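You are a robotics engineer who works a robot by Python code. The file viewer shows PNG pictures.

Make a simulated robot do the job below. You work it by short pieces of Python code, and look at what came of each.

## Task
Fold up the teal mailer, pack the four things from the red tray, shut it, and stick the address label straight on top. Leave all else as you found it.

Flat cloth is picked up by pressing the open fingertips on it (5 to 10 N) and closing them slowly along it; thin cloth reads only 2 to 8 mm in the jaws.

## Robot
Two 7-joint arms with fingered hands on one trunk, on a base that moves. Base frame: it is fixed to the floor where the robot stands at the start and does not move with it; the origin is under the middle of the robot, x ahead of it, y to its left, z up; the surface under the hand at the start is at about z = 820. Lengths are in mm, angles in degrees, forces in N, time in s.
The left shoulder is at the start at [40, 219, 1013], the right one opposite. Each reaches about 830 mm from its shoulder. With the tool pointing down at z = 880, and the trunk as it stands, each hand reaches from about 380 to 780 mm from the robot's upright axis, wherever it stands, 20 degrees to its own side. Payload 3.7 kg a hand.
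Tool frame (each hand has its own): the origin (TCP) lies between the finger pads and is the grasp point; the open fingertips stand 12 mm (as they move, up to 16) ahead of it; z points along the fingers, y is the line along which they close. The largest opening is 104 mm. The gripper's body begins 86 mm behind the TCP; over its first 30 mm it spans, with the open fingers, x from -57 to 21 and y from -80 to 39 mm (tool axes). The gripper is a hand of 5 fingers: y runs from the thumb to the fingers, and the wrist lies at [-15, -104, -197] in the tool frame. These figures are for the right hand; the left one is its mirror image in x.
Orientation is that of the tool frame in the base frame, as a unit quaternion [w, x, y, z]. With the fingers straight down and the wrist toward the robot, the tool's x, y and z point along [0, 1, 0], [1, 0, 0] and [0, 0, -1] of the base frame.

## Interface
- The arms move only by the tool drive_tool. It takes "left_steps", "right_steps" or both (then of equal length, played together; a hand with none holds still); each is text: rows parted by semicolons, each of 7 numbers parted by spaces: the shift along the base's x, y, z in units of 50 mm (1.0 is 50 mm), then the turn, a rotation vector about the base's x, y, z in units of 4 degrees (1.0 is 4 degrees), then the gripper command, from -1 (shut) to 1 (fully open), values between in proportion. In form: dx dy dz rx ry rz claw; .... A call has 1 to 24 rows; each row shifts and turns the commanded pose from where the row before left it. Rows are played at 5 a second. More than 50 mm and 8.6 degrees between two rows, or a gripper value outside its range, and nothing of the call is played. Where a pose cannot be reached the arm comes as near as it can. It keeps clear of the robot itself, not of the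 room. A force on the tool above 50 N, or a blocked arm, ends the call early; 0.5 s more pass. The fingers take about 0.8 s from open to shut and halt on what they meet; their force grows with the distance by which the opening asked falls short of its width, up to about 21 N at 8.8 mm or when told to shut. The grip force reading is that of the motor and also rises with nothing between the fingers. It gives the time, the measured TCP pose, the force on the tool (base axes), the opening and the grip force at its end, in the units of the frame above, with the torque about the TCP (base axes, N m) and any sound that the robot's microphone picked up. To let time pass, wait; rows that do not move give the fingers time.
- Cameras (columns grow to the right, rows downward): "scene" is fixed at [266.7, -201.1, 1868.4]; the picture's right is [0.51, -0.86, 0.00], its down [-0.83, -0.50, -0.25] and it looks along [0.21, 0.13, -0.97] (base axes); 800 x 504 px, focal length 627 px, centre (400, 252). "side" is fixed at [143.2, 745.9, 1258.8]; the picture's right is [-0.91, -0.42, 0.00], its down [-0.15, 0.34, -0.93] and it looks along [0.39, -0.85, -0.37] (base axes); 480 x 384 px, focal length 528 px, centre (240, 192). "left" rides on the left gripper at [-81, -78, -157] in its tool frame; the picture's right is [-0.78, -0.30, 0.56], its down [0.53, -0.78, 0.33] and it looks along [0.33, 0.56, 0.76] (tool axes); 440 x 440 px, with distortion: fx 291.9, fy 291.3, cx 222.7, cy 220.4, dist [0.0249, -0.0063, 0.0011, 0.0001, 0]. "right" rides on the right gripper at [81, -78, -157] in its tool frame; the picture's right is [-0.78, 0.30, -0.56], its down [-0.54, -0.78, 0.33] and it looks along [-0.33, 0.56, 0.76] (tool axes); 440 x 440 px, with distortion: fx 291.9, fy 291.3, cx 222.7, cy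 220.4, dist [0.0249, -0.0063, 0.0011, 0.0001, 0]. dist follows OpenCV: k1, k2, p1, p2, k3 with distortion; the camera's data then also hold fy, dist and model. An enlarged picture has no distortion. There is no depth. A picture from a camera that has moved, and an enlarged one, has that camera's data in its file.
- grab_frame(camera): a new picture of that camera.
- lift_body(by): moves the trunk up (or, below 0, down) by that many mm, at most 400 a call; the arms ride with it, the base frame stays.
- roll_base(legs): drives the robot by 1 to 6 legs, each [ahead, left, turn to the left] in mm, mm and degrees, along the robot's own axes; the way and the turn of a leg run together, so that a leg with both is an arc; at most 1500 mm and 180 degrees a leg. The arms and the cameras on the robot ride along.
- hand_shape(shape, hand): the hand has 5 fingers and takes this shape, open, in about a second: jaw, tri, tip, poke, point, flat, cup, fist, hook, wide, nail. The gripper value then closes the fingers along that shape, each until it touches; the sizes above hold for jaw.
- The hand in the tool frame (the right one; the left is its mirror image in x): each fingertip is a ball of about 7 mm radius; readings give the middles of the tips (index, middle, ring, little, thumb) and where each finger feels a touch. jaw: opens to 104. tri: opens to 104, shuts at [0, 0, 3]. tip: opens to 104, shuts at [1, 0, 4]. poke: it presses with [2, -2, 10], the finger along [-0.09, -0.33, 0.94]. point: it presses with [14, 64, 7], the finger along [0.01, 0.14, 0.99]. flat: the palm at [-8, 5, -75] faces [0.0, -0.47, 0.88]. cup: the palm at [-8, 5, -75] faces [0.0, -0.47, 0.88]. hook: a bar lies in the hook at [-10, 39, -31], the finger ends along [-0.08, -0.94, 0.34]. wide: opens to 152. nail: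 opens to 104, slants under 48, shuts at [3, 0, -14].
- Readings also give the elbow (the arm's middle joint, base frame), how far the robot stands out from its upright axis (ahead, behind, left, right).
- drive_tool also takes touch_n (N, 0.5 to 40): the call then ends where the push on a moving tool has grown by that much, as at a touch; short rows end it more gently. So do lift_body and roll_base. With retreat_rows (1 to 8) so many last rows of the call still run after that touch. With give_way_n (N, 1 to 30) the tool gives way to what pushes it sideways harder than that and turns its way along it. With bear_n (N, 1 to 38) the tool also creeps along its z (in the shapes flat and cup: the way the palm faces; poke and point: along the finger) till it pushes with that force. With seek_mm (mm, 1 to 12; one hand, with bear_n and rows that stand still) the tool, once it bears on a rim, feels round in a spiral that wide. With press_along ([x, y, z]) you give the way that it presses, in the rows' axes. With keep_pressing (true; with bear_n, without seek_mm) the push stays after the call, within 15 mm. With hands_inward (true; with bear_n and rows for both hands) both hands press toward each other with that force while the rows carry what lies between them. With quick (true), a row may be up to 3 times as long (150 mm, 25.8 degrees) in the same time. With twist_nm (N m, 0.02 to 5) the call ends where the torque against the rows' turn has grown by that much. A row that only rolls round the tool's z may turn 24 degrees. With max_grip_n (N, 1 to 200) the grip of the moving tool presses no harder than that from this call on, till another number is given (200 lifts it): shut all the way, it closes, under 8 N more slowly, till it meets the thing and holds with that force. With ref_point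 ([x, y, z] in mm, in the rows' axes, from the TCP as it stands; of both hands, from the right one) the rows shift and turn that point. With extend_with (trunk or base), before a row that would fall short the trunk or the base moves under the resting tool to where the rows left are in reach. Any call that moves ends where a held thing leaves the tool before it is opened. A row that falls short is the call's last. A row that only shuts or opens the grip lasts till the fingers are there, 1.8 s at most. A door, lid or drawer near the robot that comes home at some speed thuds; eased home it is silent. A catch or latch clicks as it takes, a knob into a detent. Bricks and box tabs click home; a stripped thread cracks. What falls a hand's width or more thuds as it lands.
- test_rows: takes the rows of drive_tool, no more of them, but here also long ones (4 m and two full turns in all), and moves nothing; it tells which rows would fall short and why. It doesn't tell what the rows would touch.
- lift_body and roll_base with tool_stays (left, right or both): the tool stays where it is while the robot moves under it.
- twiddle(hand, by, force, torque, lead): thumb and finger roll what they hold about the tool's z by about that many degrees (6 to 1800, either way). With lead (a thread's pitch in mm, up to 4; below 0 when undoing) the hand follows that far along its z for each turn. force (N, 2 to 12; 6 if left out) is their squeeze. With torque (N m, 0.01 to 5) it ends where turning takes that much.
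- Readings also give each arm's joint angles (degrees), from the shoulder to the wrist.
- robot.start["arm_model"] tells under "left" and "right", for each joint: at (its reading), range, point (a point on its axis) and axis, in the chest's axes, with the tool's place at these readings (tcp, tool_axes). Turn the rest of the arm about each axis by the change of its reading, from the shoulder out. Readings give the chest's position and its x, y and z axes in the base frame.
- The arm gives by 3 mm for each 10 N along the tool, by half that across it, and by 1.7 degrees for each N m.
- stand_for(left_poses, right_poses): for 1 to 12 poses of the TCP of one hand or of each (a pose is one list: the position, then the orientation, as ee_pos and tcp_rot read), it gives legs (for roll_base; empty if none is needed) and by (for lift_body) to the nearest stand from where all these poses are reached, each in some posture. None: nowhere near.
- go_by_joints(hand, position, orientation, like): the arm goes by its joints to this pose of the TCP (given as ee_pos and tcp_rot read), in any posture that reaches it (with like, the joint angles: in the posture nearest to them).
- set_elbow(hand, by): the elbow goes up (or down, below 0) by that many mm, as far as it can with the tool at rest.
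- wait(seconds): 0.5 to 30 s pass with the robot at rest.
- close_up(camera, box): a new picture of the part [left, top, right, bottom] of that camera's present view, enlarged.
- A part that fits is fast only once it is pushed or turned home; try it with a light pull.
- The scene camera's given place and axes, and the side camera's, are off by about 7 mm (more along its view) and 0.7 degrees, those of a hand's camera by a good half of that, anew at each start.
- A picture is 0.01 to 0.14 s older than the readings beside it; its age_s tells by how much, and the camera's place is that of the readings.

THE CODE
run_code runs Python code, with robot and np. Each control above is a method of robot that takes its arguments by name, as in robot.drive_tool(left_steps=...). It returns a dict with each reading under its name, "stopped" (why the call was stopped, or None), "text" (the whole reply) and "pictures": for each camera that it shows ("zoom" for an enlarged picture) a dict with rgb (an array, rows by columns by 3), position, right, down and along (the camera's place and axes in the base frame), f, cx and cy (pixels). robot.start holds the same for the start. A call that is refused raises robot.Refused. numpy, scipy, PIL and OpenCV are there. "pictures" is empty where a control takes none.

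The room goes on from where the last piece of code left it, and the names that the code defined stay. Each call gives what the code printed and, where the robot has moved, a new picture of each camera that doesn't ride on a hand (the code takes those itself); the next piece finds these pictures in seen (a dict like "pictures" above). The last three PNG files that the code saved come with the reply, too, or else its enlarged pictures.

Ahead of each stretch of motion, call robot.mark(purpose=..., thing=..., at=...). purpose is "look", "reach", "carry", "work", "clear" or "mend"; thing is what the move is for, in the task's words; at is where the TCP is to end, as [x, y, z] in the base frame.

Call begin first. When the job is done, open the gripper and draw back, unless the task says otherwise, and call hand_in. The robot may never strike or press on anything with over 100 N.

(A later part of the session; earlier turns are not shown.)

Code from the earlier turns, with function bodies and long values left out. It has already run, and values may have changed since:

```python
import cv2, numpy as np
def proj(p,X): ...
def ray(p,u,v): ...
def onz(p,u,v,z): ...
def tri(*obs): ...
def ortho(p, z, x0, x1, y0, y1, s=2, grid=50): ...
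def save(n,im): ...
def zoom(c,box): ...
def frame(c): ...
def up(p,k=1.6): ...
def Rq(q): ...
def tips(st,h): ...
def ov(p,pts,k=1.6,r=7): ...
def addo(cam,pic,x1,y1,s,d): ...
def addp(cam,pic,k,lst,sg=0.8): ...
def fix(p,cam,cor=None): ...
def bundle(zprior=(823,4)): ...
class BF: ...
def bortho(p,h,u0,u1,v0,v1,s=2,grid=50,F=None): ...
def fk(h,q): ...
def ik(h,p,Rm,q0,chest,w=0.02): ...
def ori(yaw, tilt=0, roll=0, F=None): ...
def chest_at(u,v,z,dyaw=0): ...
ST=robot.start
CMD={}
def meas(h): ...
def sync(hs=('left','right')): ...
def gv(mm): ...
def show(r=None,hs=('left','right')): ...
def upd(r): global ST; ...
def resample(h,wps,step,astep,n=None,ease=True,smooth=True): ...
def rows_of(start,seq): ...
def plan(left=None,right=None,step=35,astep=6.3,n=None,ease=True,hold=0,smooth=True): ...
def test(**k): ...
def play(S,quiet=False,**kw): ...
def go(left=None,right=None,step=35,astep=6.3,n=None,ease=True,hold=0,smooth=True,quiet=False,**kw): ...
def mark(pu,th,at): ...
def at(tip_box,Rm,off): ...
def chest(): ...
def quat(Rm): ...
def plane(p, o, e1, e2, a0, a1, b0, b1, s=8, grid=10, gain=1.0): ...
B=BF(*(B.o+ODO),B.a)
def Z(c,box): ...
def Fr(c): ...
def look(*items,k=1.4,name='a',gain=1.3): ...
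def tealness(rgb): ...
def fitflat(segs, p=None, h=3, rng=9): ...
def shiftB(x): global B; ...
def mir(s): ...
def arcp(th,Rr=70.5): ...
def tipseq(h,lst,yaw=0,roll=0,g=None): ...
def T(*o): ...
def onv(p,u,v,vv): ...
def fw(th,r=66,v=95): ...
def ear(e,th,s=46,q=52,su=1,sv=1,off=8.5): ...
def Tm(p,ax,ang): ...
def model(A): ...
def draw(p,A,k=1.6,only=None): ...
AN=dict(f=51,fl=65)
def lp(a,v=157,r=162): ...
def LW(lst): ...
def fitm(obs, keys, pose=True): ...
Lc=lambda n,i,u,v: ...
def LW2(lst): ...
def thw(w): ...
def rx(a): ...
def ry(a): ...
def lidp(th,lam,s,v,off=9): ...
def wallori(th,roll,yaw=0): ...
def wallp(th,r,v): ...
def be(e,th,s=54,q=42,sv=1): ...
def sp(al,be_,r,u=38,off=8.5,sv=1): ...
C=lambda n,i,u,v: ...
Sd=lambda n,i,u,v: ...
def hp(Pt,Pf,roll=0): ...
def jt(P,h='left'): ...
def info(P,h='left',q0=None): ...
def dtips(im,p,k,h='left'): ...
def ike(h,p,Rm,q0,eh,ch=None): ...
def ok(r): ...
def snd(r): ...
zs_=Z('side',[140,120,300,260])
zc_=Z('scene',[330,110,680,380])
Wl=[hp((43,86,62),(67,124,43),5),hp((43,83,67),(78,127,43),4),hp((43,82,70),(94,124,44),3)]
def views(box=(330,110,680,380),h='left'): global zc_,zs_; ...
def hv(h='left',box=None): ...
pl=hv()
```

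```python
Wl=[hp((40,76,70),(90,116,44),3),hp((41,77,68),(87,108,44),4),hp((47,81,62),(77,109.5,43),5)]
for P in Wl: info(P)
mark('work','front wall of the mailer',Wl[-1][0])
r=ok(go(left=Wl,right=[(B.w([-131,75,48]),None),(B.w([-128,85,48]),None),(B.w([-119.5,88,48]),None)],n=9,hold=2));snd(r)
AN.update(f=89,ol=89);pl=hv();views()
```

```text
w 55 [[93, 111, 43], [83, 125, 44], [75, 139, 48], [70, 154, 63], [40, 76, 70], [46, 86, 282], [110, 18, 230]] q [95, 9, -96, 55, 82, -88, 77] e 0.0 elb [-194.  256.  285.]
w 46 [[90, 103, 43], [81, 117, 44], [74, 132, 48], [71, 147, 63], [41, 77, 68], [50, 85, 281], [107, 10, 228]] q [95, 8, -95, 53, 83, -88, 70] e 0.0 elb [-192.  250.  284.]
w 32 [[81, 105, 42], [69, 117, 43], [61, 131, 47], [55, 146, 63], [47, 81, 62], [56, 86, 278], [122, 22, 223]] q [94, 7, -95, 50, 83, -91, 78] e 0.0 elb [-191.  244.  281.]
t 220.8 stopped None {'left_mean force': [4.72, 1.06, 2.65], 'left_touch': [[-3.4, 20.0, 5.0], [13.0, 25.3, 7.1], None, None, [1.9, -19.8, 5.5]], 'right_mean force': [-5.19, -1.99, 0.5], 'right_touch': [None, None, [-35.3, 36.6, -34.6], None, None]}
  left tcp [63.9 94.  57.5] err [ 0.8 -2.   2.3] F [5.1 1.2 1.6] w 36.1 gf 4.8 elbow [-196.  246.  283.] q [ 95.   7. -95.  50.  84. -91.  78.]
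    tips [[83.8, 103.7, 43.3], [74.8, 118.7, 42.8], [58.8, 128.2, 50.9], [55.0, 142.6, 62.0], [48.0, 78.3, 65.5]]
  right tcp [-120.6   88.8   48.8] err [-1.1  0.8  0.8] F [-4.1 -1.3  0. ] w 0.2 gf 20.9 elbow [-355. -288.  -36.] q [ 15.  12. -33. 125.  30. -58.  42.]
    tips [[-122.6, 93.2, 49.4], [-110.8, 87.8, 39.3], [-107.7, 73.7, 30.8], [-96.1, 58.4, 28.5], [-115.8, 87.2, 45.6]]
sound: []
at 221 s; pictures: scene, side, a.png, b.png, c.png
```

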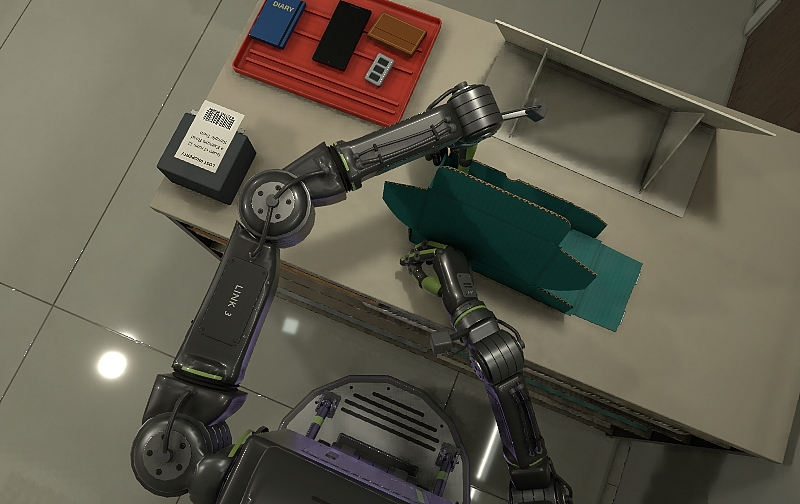

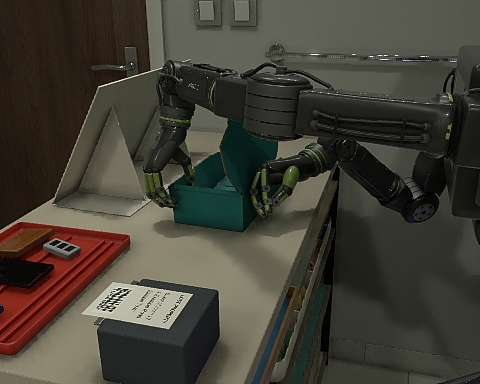

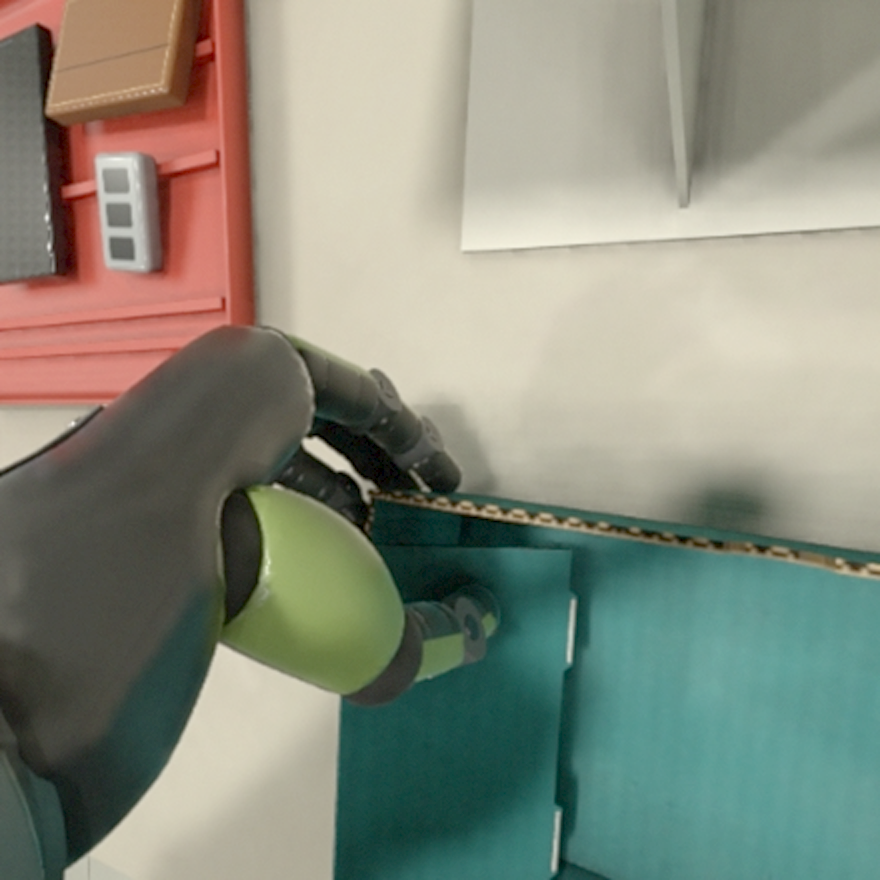

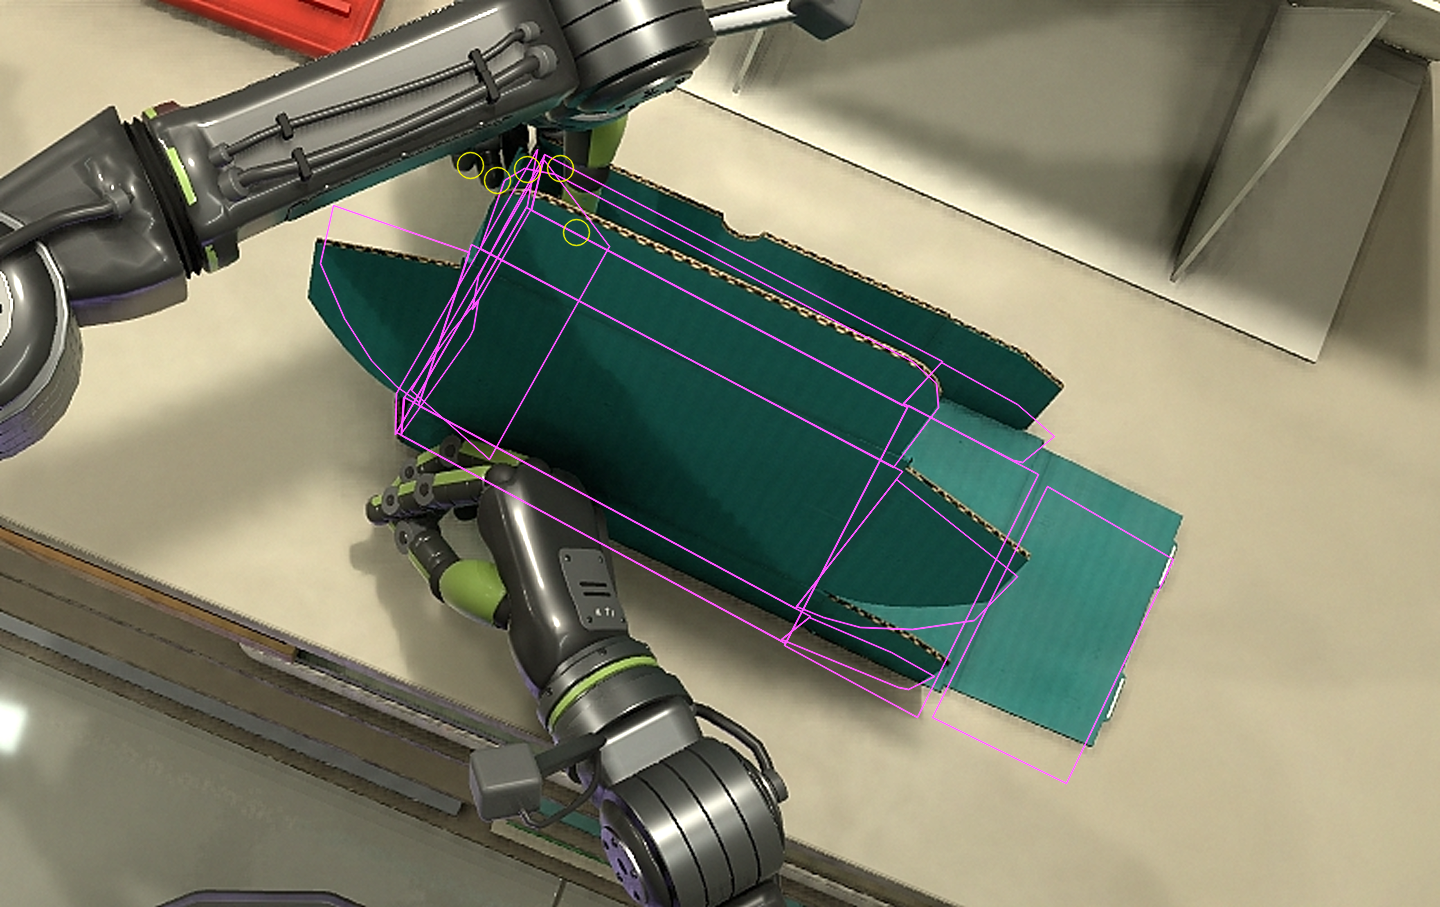

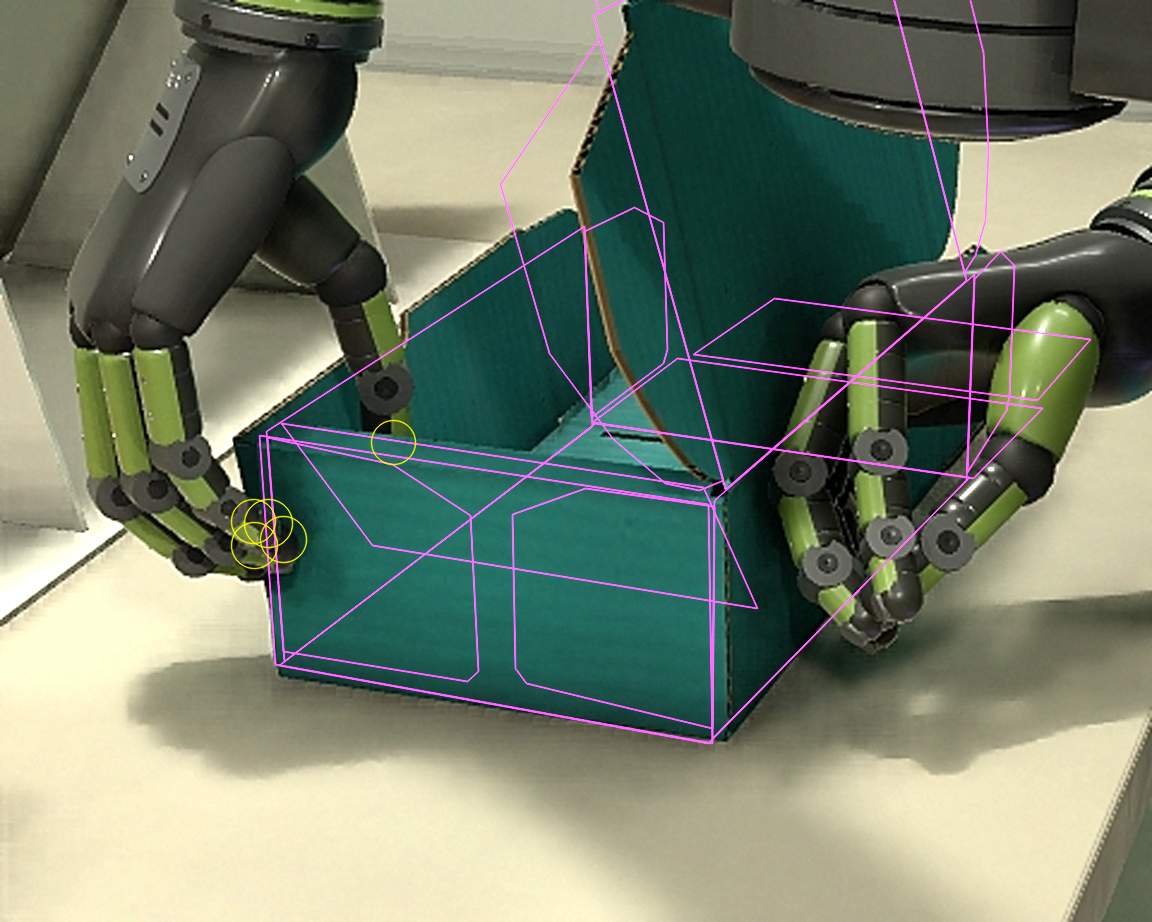

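```python
fitm([Sd('ol',0,280,675),Sd('ol',3,727,740),Sd('ol',2,724,498),Sd('f',1,236,440),C('ir',2,1092,745),C('ir',1,1181,518),C('fr',3,1062,385),C('or',2,941,691)],['f','ol'])
show();print(B.o,B.a)
for t in ST['left_touch']:
    if t: print('touch',B.l(meas('left')[0]+meas('left')[1]@np.array(t)).round(1))
pl=Z('left',[160,200,270,310]);save('a',dtips(np.clip(255*(up(pl,2)/255.)**.55*1.3,0,255).astype(np.uint8),pl,2))
z2=Z('side',[150,170,210,230]);save('b',dtips(np.clip(255*(up(z2,2)/255.)**.55*1.3,0,255).astype(np.uint8),z2,2))
```

```text
shift [4.4 0.4 4. ] {'f': 80.4, 'ol': 89.0} res [-0.8, -0.7, 0.8, -0.5, 0.6, 0.5, -0.5, -0.7, -0.2, 0.1, -0.1, -1.5, 0.5, 1.1, -0.5, -0.1]
t 220.8 stopped None {'left_mean force': [4.72, 1.06, 2.65], 'left_touch': [[-3.4, 20.0, 5.0], [13.0, 25.3, 7.1], None, None, [1.9, -19.8, 5.5]], 'right_mean force': [-5.19, -1.99, 0.5], 'right_touch': [None, None, [-35.3, 36.6, -34.6], None, None]}
  left tcp [66.  89.1 57.5] err [ 0.7 -2.   2.3] F [5.2 0.8 1.6] w 36.1 gf 4.8 elbow [-182.  259.  283.] q [ 95.   7. -95.  50.  84. -91.  78.]
    tips [[86.5, 97.5, 43.3], [78.6, 113.1, 42.8], [63.3, 123.7, 50.9], [60.5, 138.3, 62.0], [49.0, 74.6, 65.5]]
  right tcp [-118.5   97.1   48.8] err [-1.1  0.9  0.8] F [-4.2 -1.   0. ] w 0.2 gf 20.9 elbow [-378. -262.  -36.] q [ 15.  12. -33. 125.  30. -58.  42.]
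    tips [[-120.1, 101.6, 49.4], [-108.8, 95.4, 39.3], [-106.6, 81.1, 30.8], [-96.1, 65.0, 28.5], [-113.7, 95.1, 45.6]]
[ 598.8 -188.5  818.3] 5.128160683348783
touch [80.2 97.  44.4]
touch [ 73.2 112.6  41.5]
touch [48.9 78.1 60.9]
at 221 s; pictures: a.png, b.png
```

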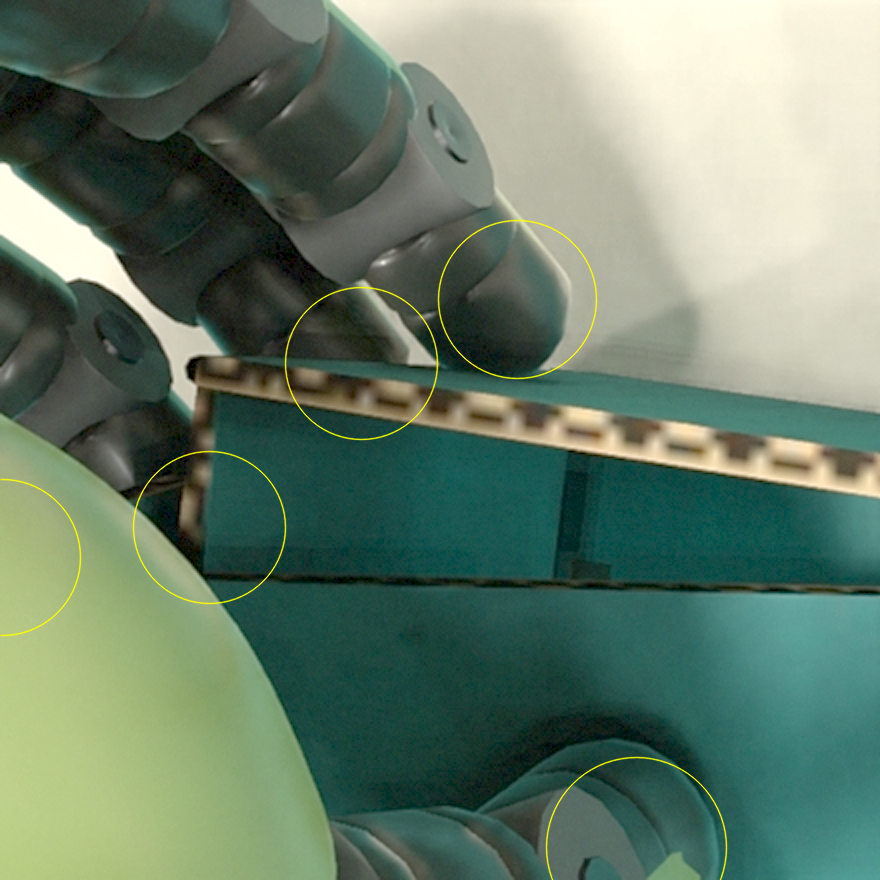

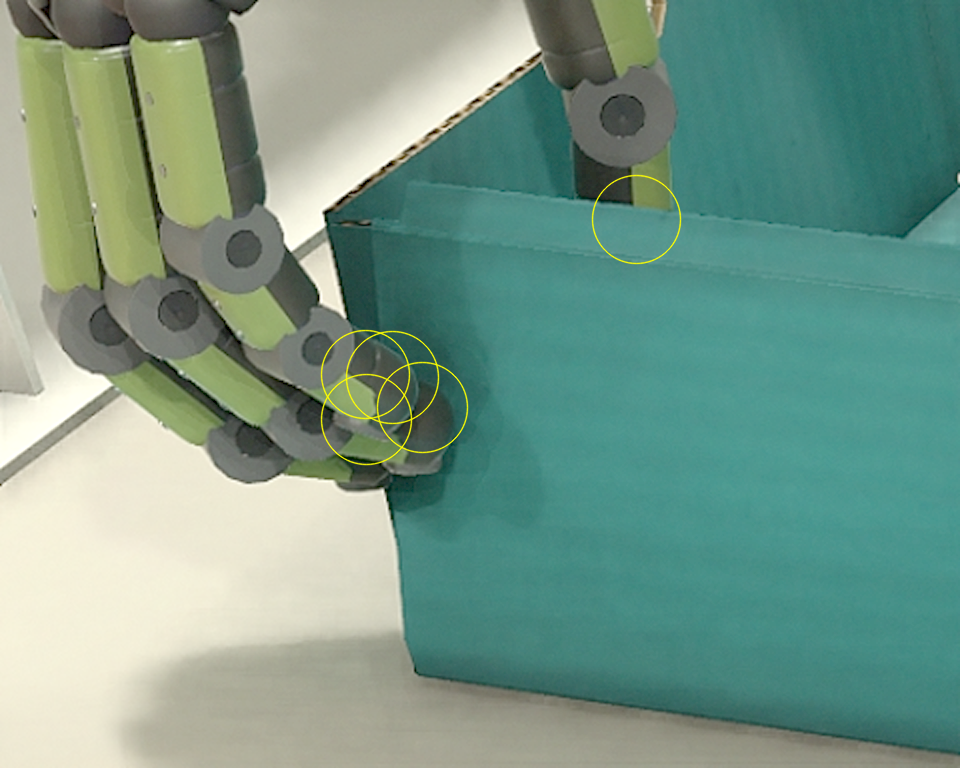

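```python
Wl=[hp((50,78,63),(82,111,46),6),hp((48,80,62),(75,110.5,47),6)]
for P in Wl: info(P)
print(jt((*CMD['left'],32)).round(1)[[0,1,4]])
r=ok(go(left=Wl,n=6,hold=2));show(hs=['right']);snd(r)
pl=hv(box=[140,190,290,340]);views()
```

```text
w 35 [[86, 107, 45], [74, 119, 46], [65, 132, 51], [58, 145, 67], [50, 78, 63], [51, 70, 279], [121, 12, 223]] q [95, 6, -97, 52, 81, -93, 86] e 0.0 elb [-178.  254.  286.]
w 29 [[79, 106, 46], [67, 118, 47], [57, 131, 52], [50, 143, 68], [48, 80, 62], [47, 70, 279], [120, 15, 223]] q [95, 7, -97, 54, 81, -94, 89] e 0.0 elb [-178.  258.  286.]
[[ 83.7  99.   42. ]
 [ 73.3 112.4  42.9]
 [ 48.2  77.4  62.5]]
t 222.9 stopped None {'left_mean force': [8.01, 3.32, -0.15], 'left_touch': [[-3.7, 19.0, 3.7], [11.9, 24.1, 6.2], None, None, [3.4, -11.1, 5.2]], 'right_mean force': [-8.17, -3.38, 0.98], 'right_touch': [None, [-16.3, 43.3, -29.8], [-34.2, 36.6, -35.9], None, None]}
  left tcp [64.7 96.4 58.3] err [2.3 0.6 1. ] F [ 6.7  1.9 -0.4] w 32.7 gf 6.3 elbow [-180.  262.  287.] q [ 95.   8. -96.  54.  81. -94.  89.]
    tips [[82.5, 107.4, 45.8], [74.2, 122.8, 45.6], [56.5, 129.1, 54.8], [51.7, 142.5, 65.7], [55.3, 84.4, 61.9]]
t 222.9 stopped None {'left_mean force': [8.01, 3.32, -0.15], 'left_touch': [[-3.7, 19.0, 3.7], [11.9, 24.1, 6.2], None, None, [3.4, -11.1, 5.2]], 'right_mean force': [-8.17, -3.38, 0.98], 'right_touch': [None, [-16.3, 43.3, -29.8], [-34.2, 36.6, -35.9], None, None]}
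  right tcp [-118.8   96.5   50. ] err [-1.4  0.3  2. ] F [-6.7 -2.7  0.2] w 0.2 gf 20.8 elbow [-377. -264.  -39.] q [ 15.  12. -33. 125.  30. -58.  42.]
    tips [[-120.5, 101.0, 50.6], [-109.1, 94.9, 40.5], [-107.0, 80.6, 31.9], [-96.5, 64.5, 29.6], [-114.1, 94.5, 46.8]]
sound: []
at 223 s; pictures: scene, side, a.png, b.png, c.png
```

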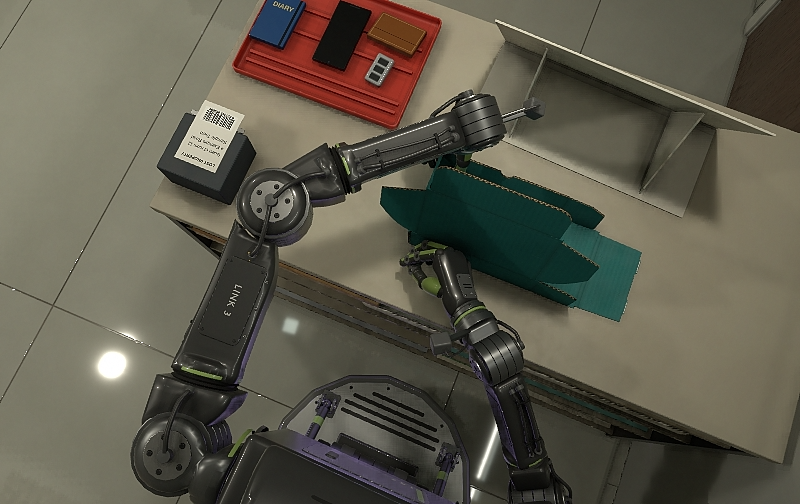

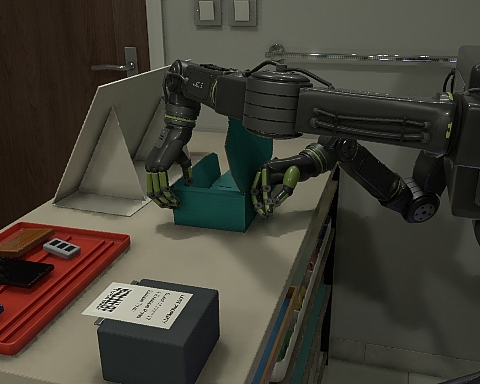

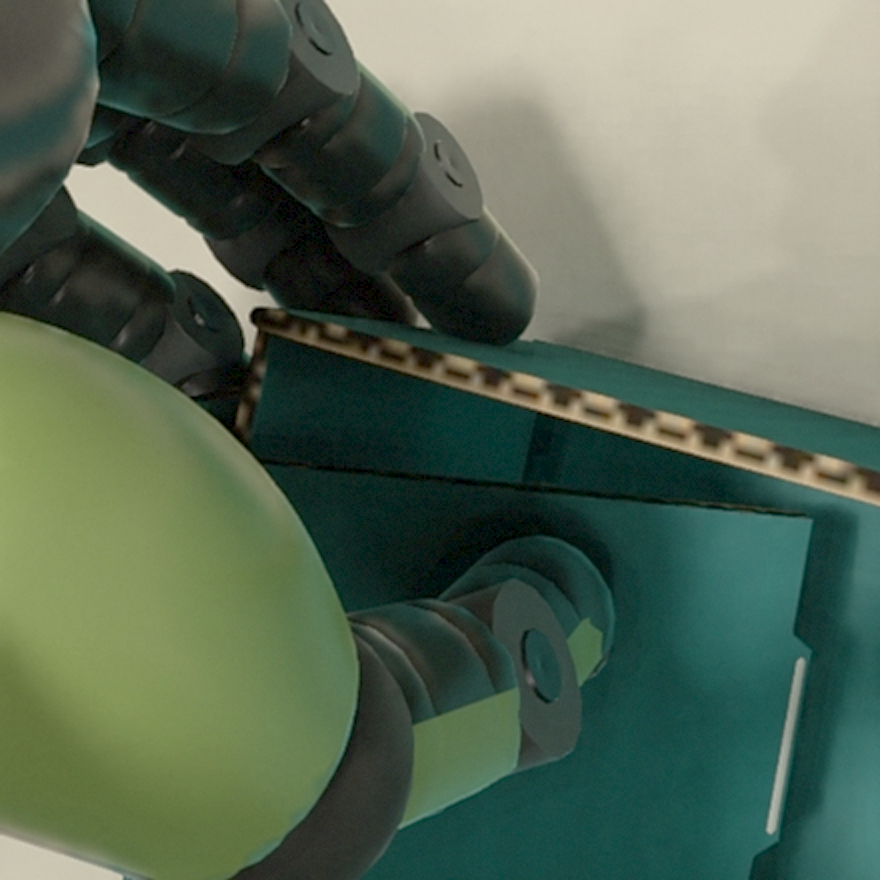

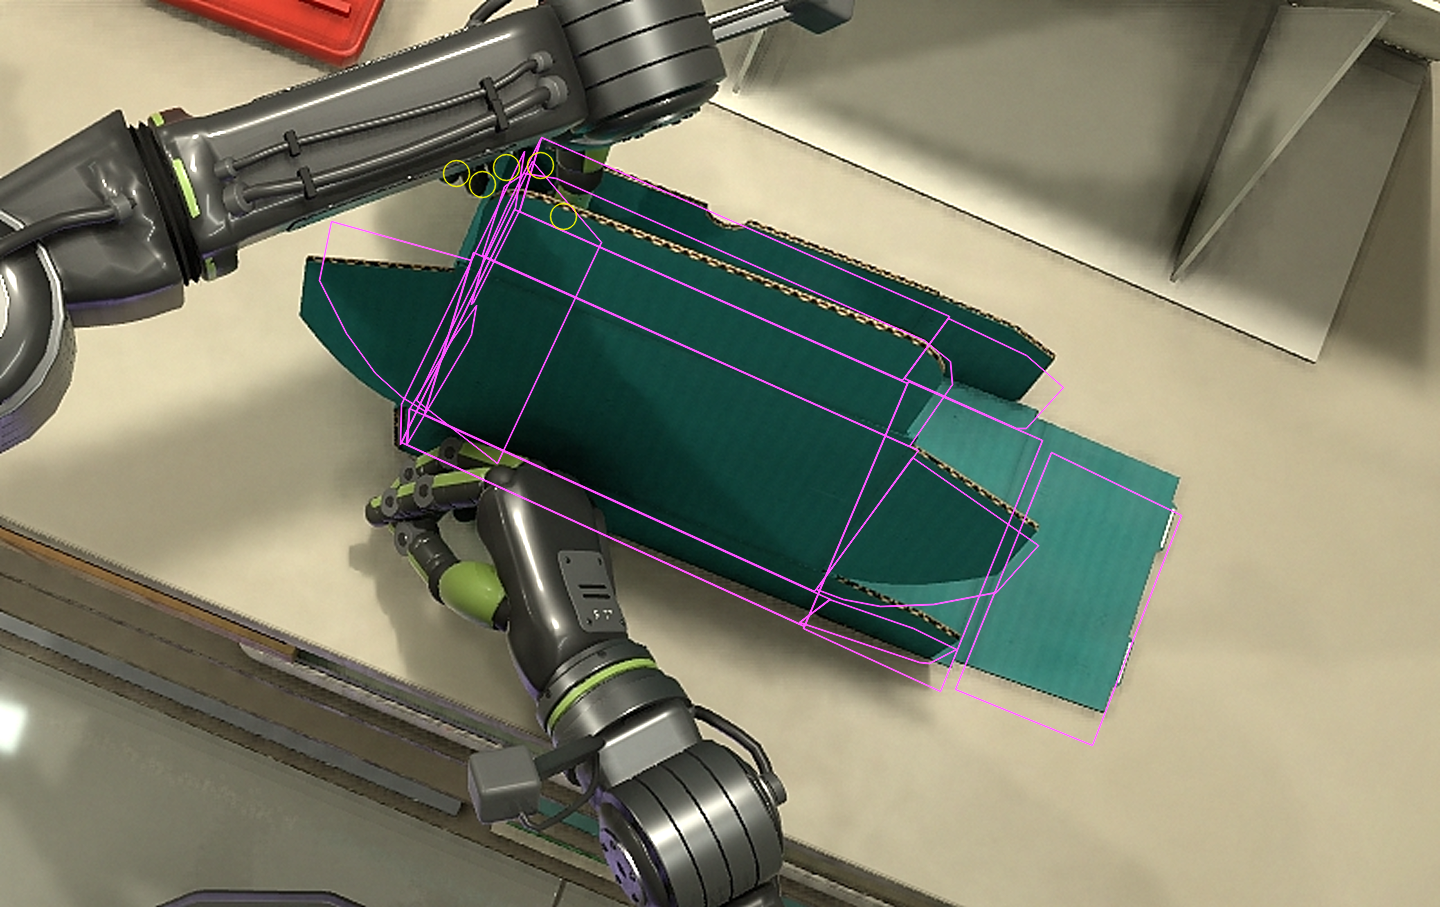

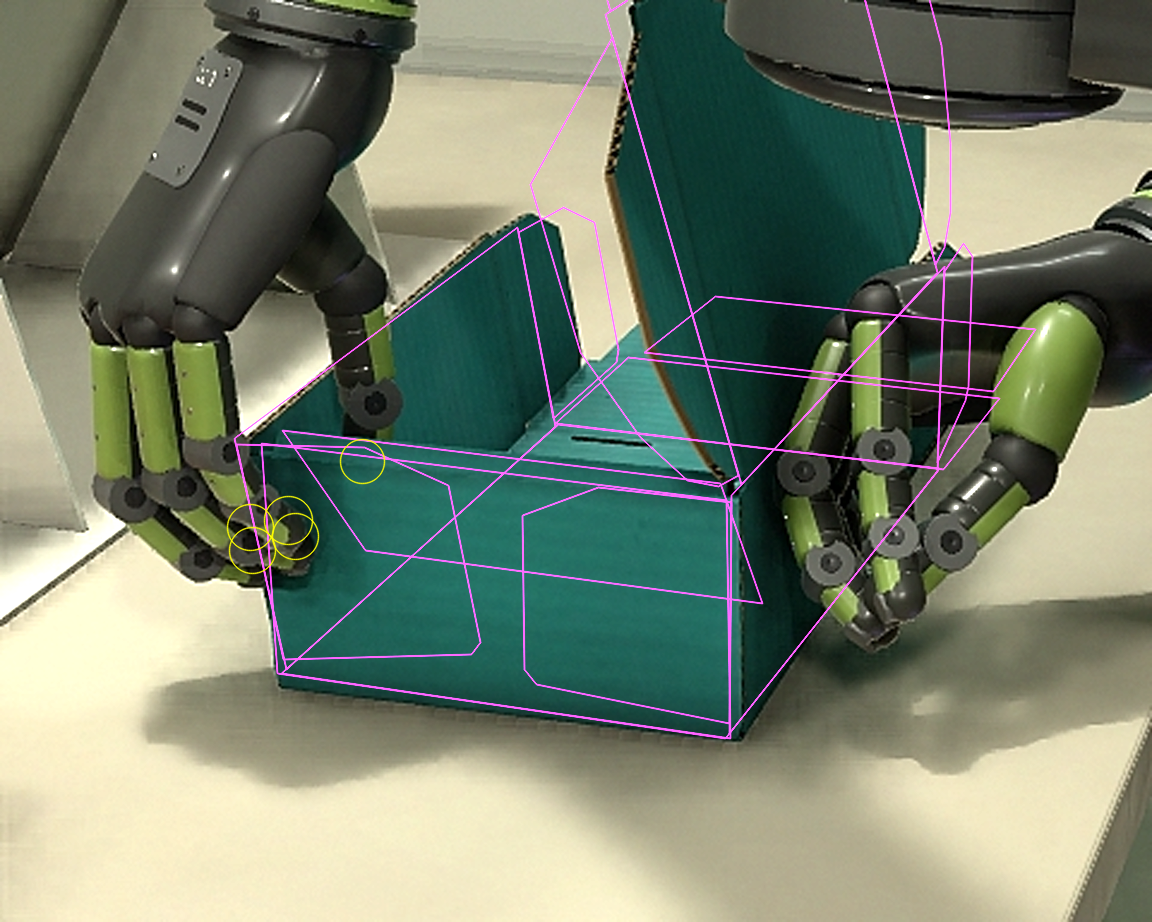

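```python
fitm([Sd('ol',0,281,687),Sd('ol',3,741,740),Sd('ol',2,738,496),C('ir',2,1104,712),C('ir',1,1180,479),C('fr',3,1053,355),C('or',2,950,665)],['f','ol'])
show();print(B.o,B.a)
pr=B.l(CMD['right'][0]);print(pr)
Wl=[hp((50,77,68),(87,108,48),5),hp((47,77,72),(91,111,50),4)]
for P in Wl: info(P)
r=ok(go(left=Wl,right=[(B.w([pr[0]-3,pr[1]+3,48]),None),(B.w([-121,128,48]),wallori(108,48,12))],n=6,hold=1))
pl=hv(box=[140,190,290,340]);views()
```

```text
shift [3.  3.9 3.3] {'f': 79.3, 'ol': 90.7} res [-1.3, -0.7, 0.1, -0.2, 0.8, 0.5, -0.2, -0.1, -1.0, -0.7, 1.6, 0.3, 0.0, 0.6]
t 222.9 stopped None {'left_mean force': [8.01, 3.32, -0.15], 'left_touch': [[-3.7, 19.0, 3.7], [11.9, 24.1, 6.2], None, None, [3.4, -11.1, 5.2]], 'right_mean force': [-8.17, -3.38, 0.98], 'right_touch': [None, [-16.3, 43.3, -29.8], [-34.2, 36.6, -35.9], None, None]}
  left tcp [67.  88.8 58.3] err [2.3 0.4 1. ] F [ 6.8  1.5 -0.4] w 32.7 gf 6.3 elbow [-168.  268.  287.] q [ 95.   8. -96.  54.  81. -94.  89.]
    tips [[85.4, 98.8, 45.8], [77.9, 114.6, 45.6], [60.6, 121.9, 54.8], [56.6, 135.6, 65.7], [56.9, 77.3, 61.9]]
  right tcp [-116.2   99.5   50. ] err [-1.4  0.4  2. ] F [-6.8 -2.3  0.2] w 0.2 gf 20.8 elbow [-394. -246.  -39.] q [ 15.  12. -33. 125.  30. -58.  42.]
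    tips [[-117.7, 104.0, 50.6], [-106.7, 97.3, 40.5], [-105.3, 82.9, 31.9], [-95.8, 66.2, 29.6], [-111.6, 97.2, 46.8]]
[ 601.4 -184.4  818.3] 8.425540348793485
[-114.9   99.    48. ]
w 38 [[91, 103, 47], [80, 116, 48], [72, 131, 53], [67, 145, 68], [50, 77, 68], [55, 78, 283], [119, 11, 229]] q [95, 8, -95, 53, 82, -92, 82] e 0.0 elb [-166.  271.  285.]
w 46 [[94, 106, 49], [84, 120, 50], [77, 134, 54], [72, 149, 69], [47, 77, 72], [50, 81, 286], [113, 12, 233]] q [95, 10, -95, 55, 81, -91, 82] e 0.0 elb [-167.  278.  287.]
t 224.9 stopped None {'left_touch': [None, [10.8, 24.5, 6.3], None, None, [2.2, -33.0, 8.5]], 'right_touch': [None, None, [-34.8, 37.5, -35.5], None, None]}
  left tcp [69.2 93.3 64.7] err [-0.8 -1.2  0.9] F [0.9 0.1 0.3] w 49.4 gf 5.4 elbow [-170.  276.  288.] q [ 96.  10. -95.  55.  82. -91.  82.]
    tips [[93.1, 104.0, 49.4], [82.8, 119.0, 50.3], [74.1, 131.6, 56.0], [71.2, 146.8, 66.9], [41.5, 72.2, 76.0]]
  right tcp [-120.9  129.1   48.3] err [0.1 1.1 0.3] F [-0.  -0.2 -0.3] w 0.2 gf 21.4 elbow [-374. -244.  -30.] q [ 19.  12. -41. 124.  23. -56.  51.]
    tips [[-122.2, 133.7, 48.9], [-111.3, 126.8, 38.8], [-107.7, 112.4, 29.8], [-100.8, 95.6, 27.8], [-116.3, 126.8, 45.1]]
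at 225 s; pictures: scene, side, a.png, b.png, c.png
```

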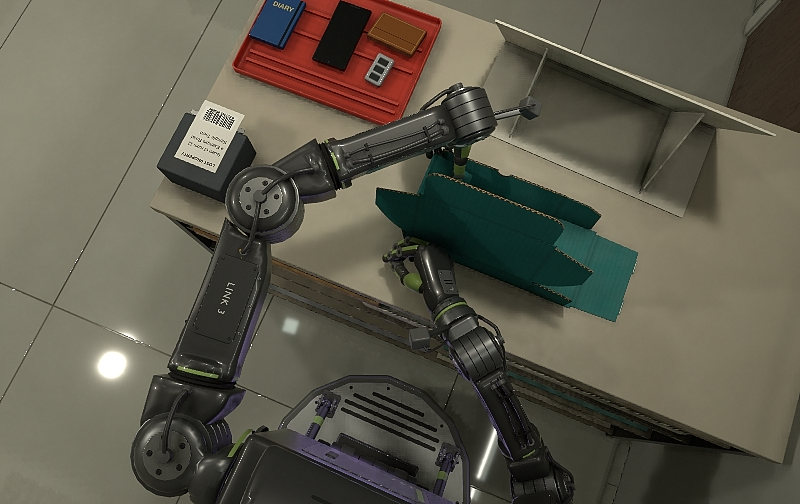

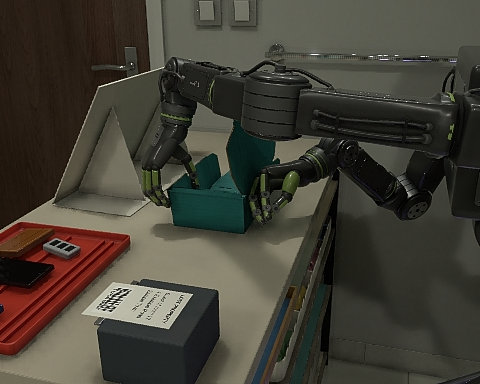

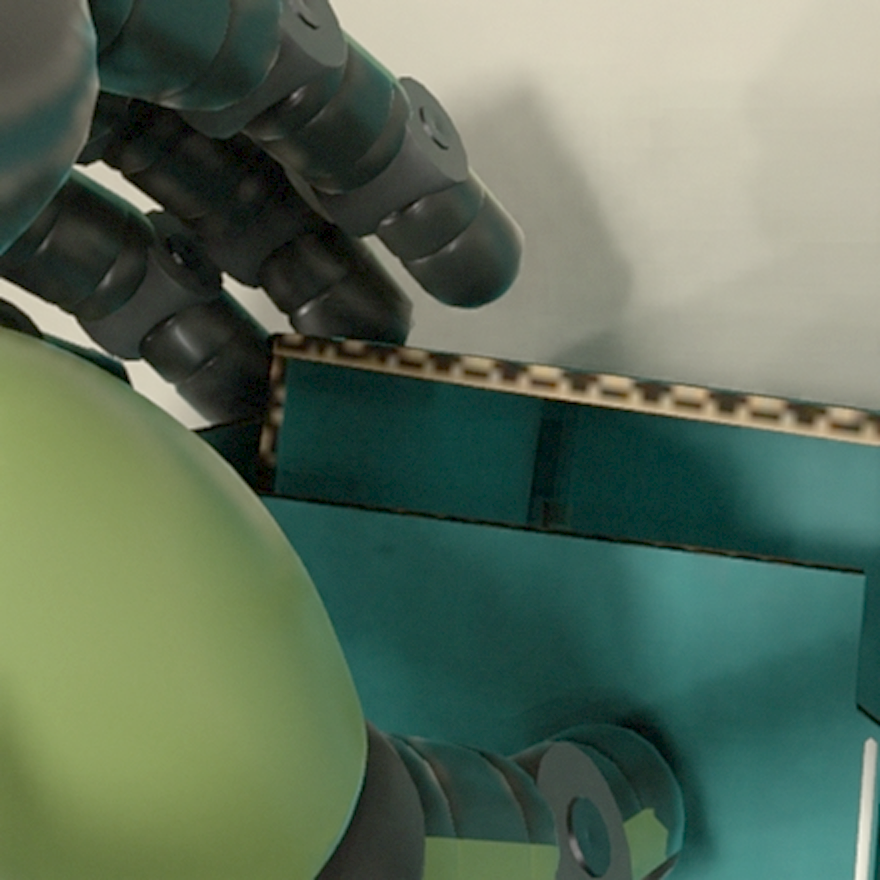

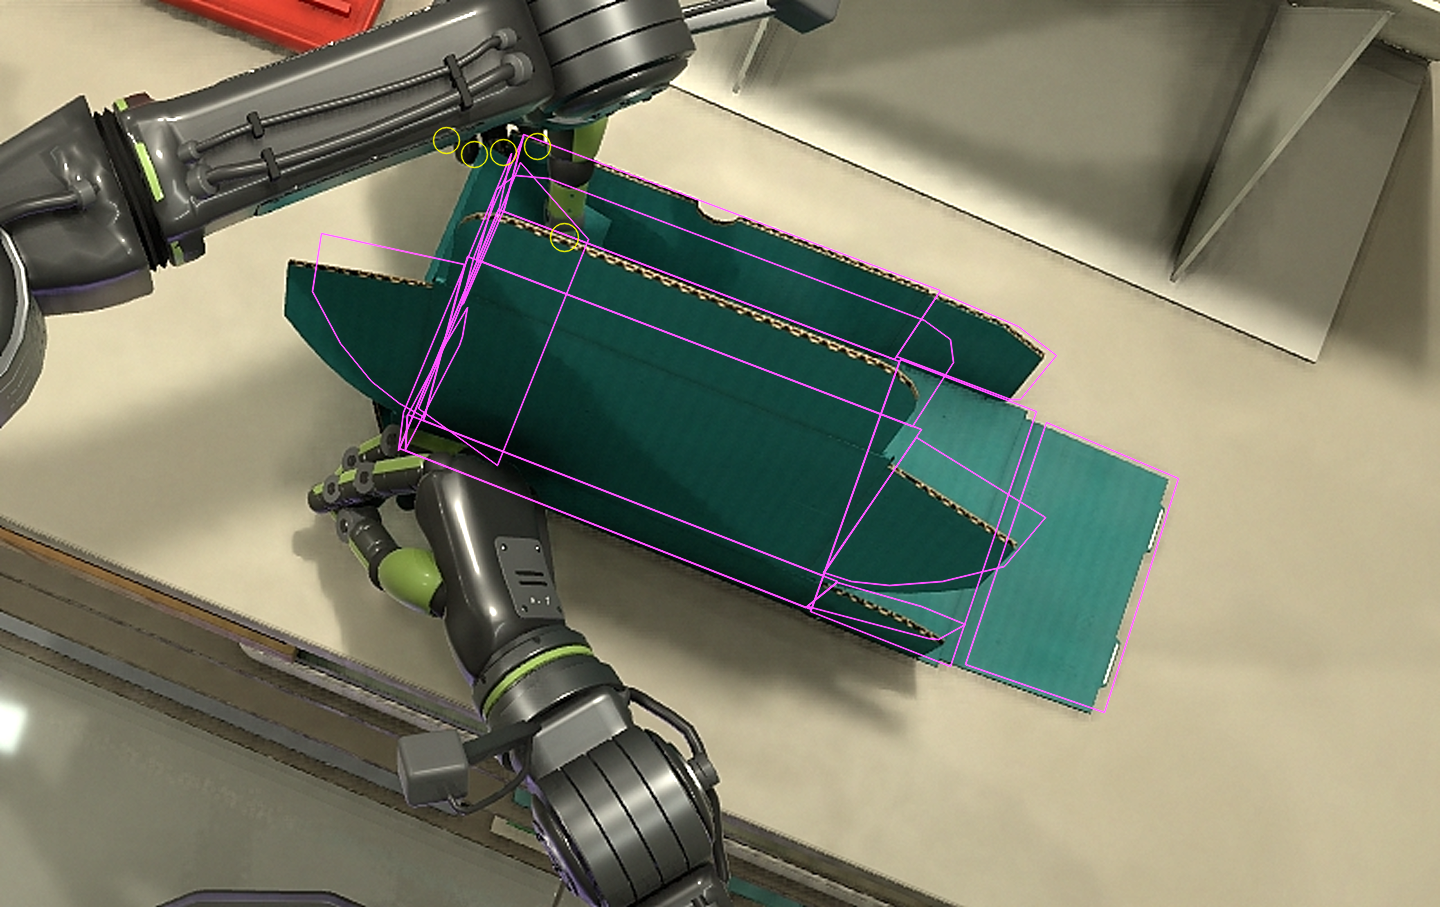

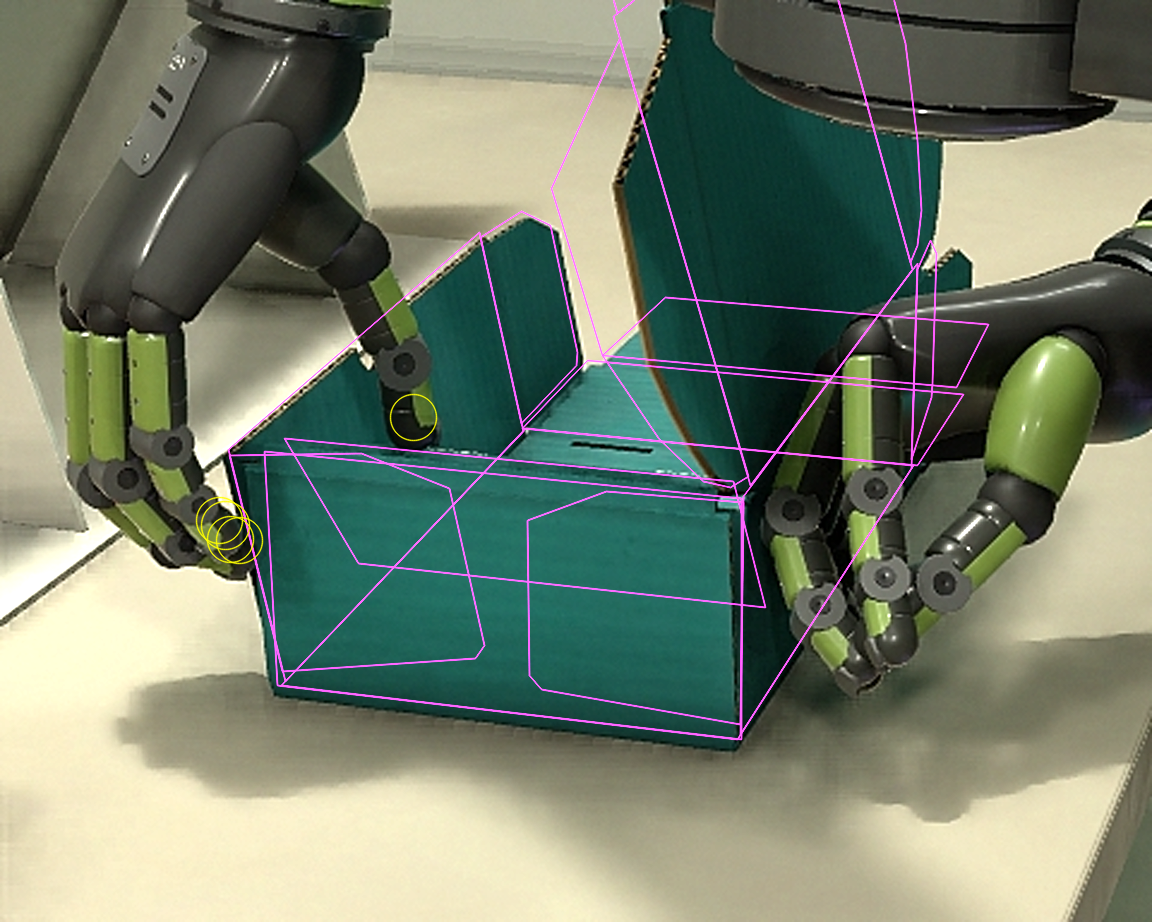

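```python
fitm([Sd('ol',0,273,696),Sd('ol',3,738,749),Sd('ol',2,733,509),Sd('ol',1,246,465),Sd('f',1,227,452),C('ir',2,1091,713),C('ir',1,1168,478),C('fr',3,1043,354),C('or',2,938,667)],['f','ol'])
show();print(B.o,B.a)
for t in ST['left_touch']:
    if t: print('touch',B.l(meas('left')[0]+meas('left')[1]@np.array(t)).round(1))
print(jt((*CMD['left'],46)).round(1)[[0,1,4]])
views()
```

```text
shift [-1.3  5.6 -0.2] {'f': 80.0, 'ol': 86.4} res [-0.2, -1.1, 0.2, -0.2, -0.2, 1.2, 1.7, -0.1, -0.4, 1.0, 0.0, -0.6, -0.5, 0.1, 0.8, 1.2, -0.1, -0.7]
t 224.9 stopped None {'left_touch': [None, [10.8, 24.5, 6.3], None, None, [2.2, -33.0, 8.5]], 'right_touch': [None, None, [-34.8, 37.5, -35.5], None, None]}
  left tcp [70.1 88.  64.7] err [-0.8 -1.2  0.9] F [0.9 0.1 0.3] w 49.4 gf 5.4 elbow [-170.  270.  288.] q [ 96.  10. -95.  55.  82. -91.  82.]
    tips [[93.9, 98.8, 49.4], [83.6, 113.7, 50.3], [74.8, 126.3, 56.0], [71.9, 141.5, 66.9], [42.5, 66.8, 76.0]]
  right tcp [-120.1  122.9   48.3] err [0.1 1.1 0.3] F [-0.  -0.2 -0.3] w 0.2 gf 21.4 elbow [-371. -252.  -30.] q [ 19.  12. -41. 124.  23. -56.  51.]
    tips [[-121.5, 127.5, 48.9], [-110.6, 120.7, 38.8], [-106.8, 106.3, 29.8], [-99.9, 89.6, 27.8], [-115.5, 120.7, 45.1]]
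[ 599.3 -179.   818.3] 8.181690746812396
touch [ 79.3 109.6  50.4]
touch [41.9 69.3 69.3]
[[ 95.3 100.9  49.1]
 [ 85.  114.5  49.7]
 [ 48.   71.6  72.4]]
at 225 s; pictures: b.png, c.png
```

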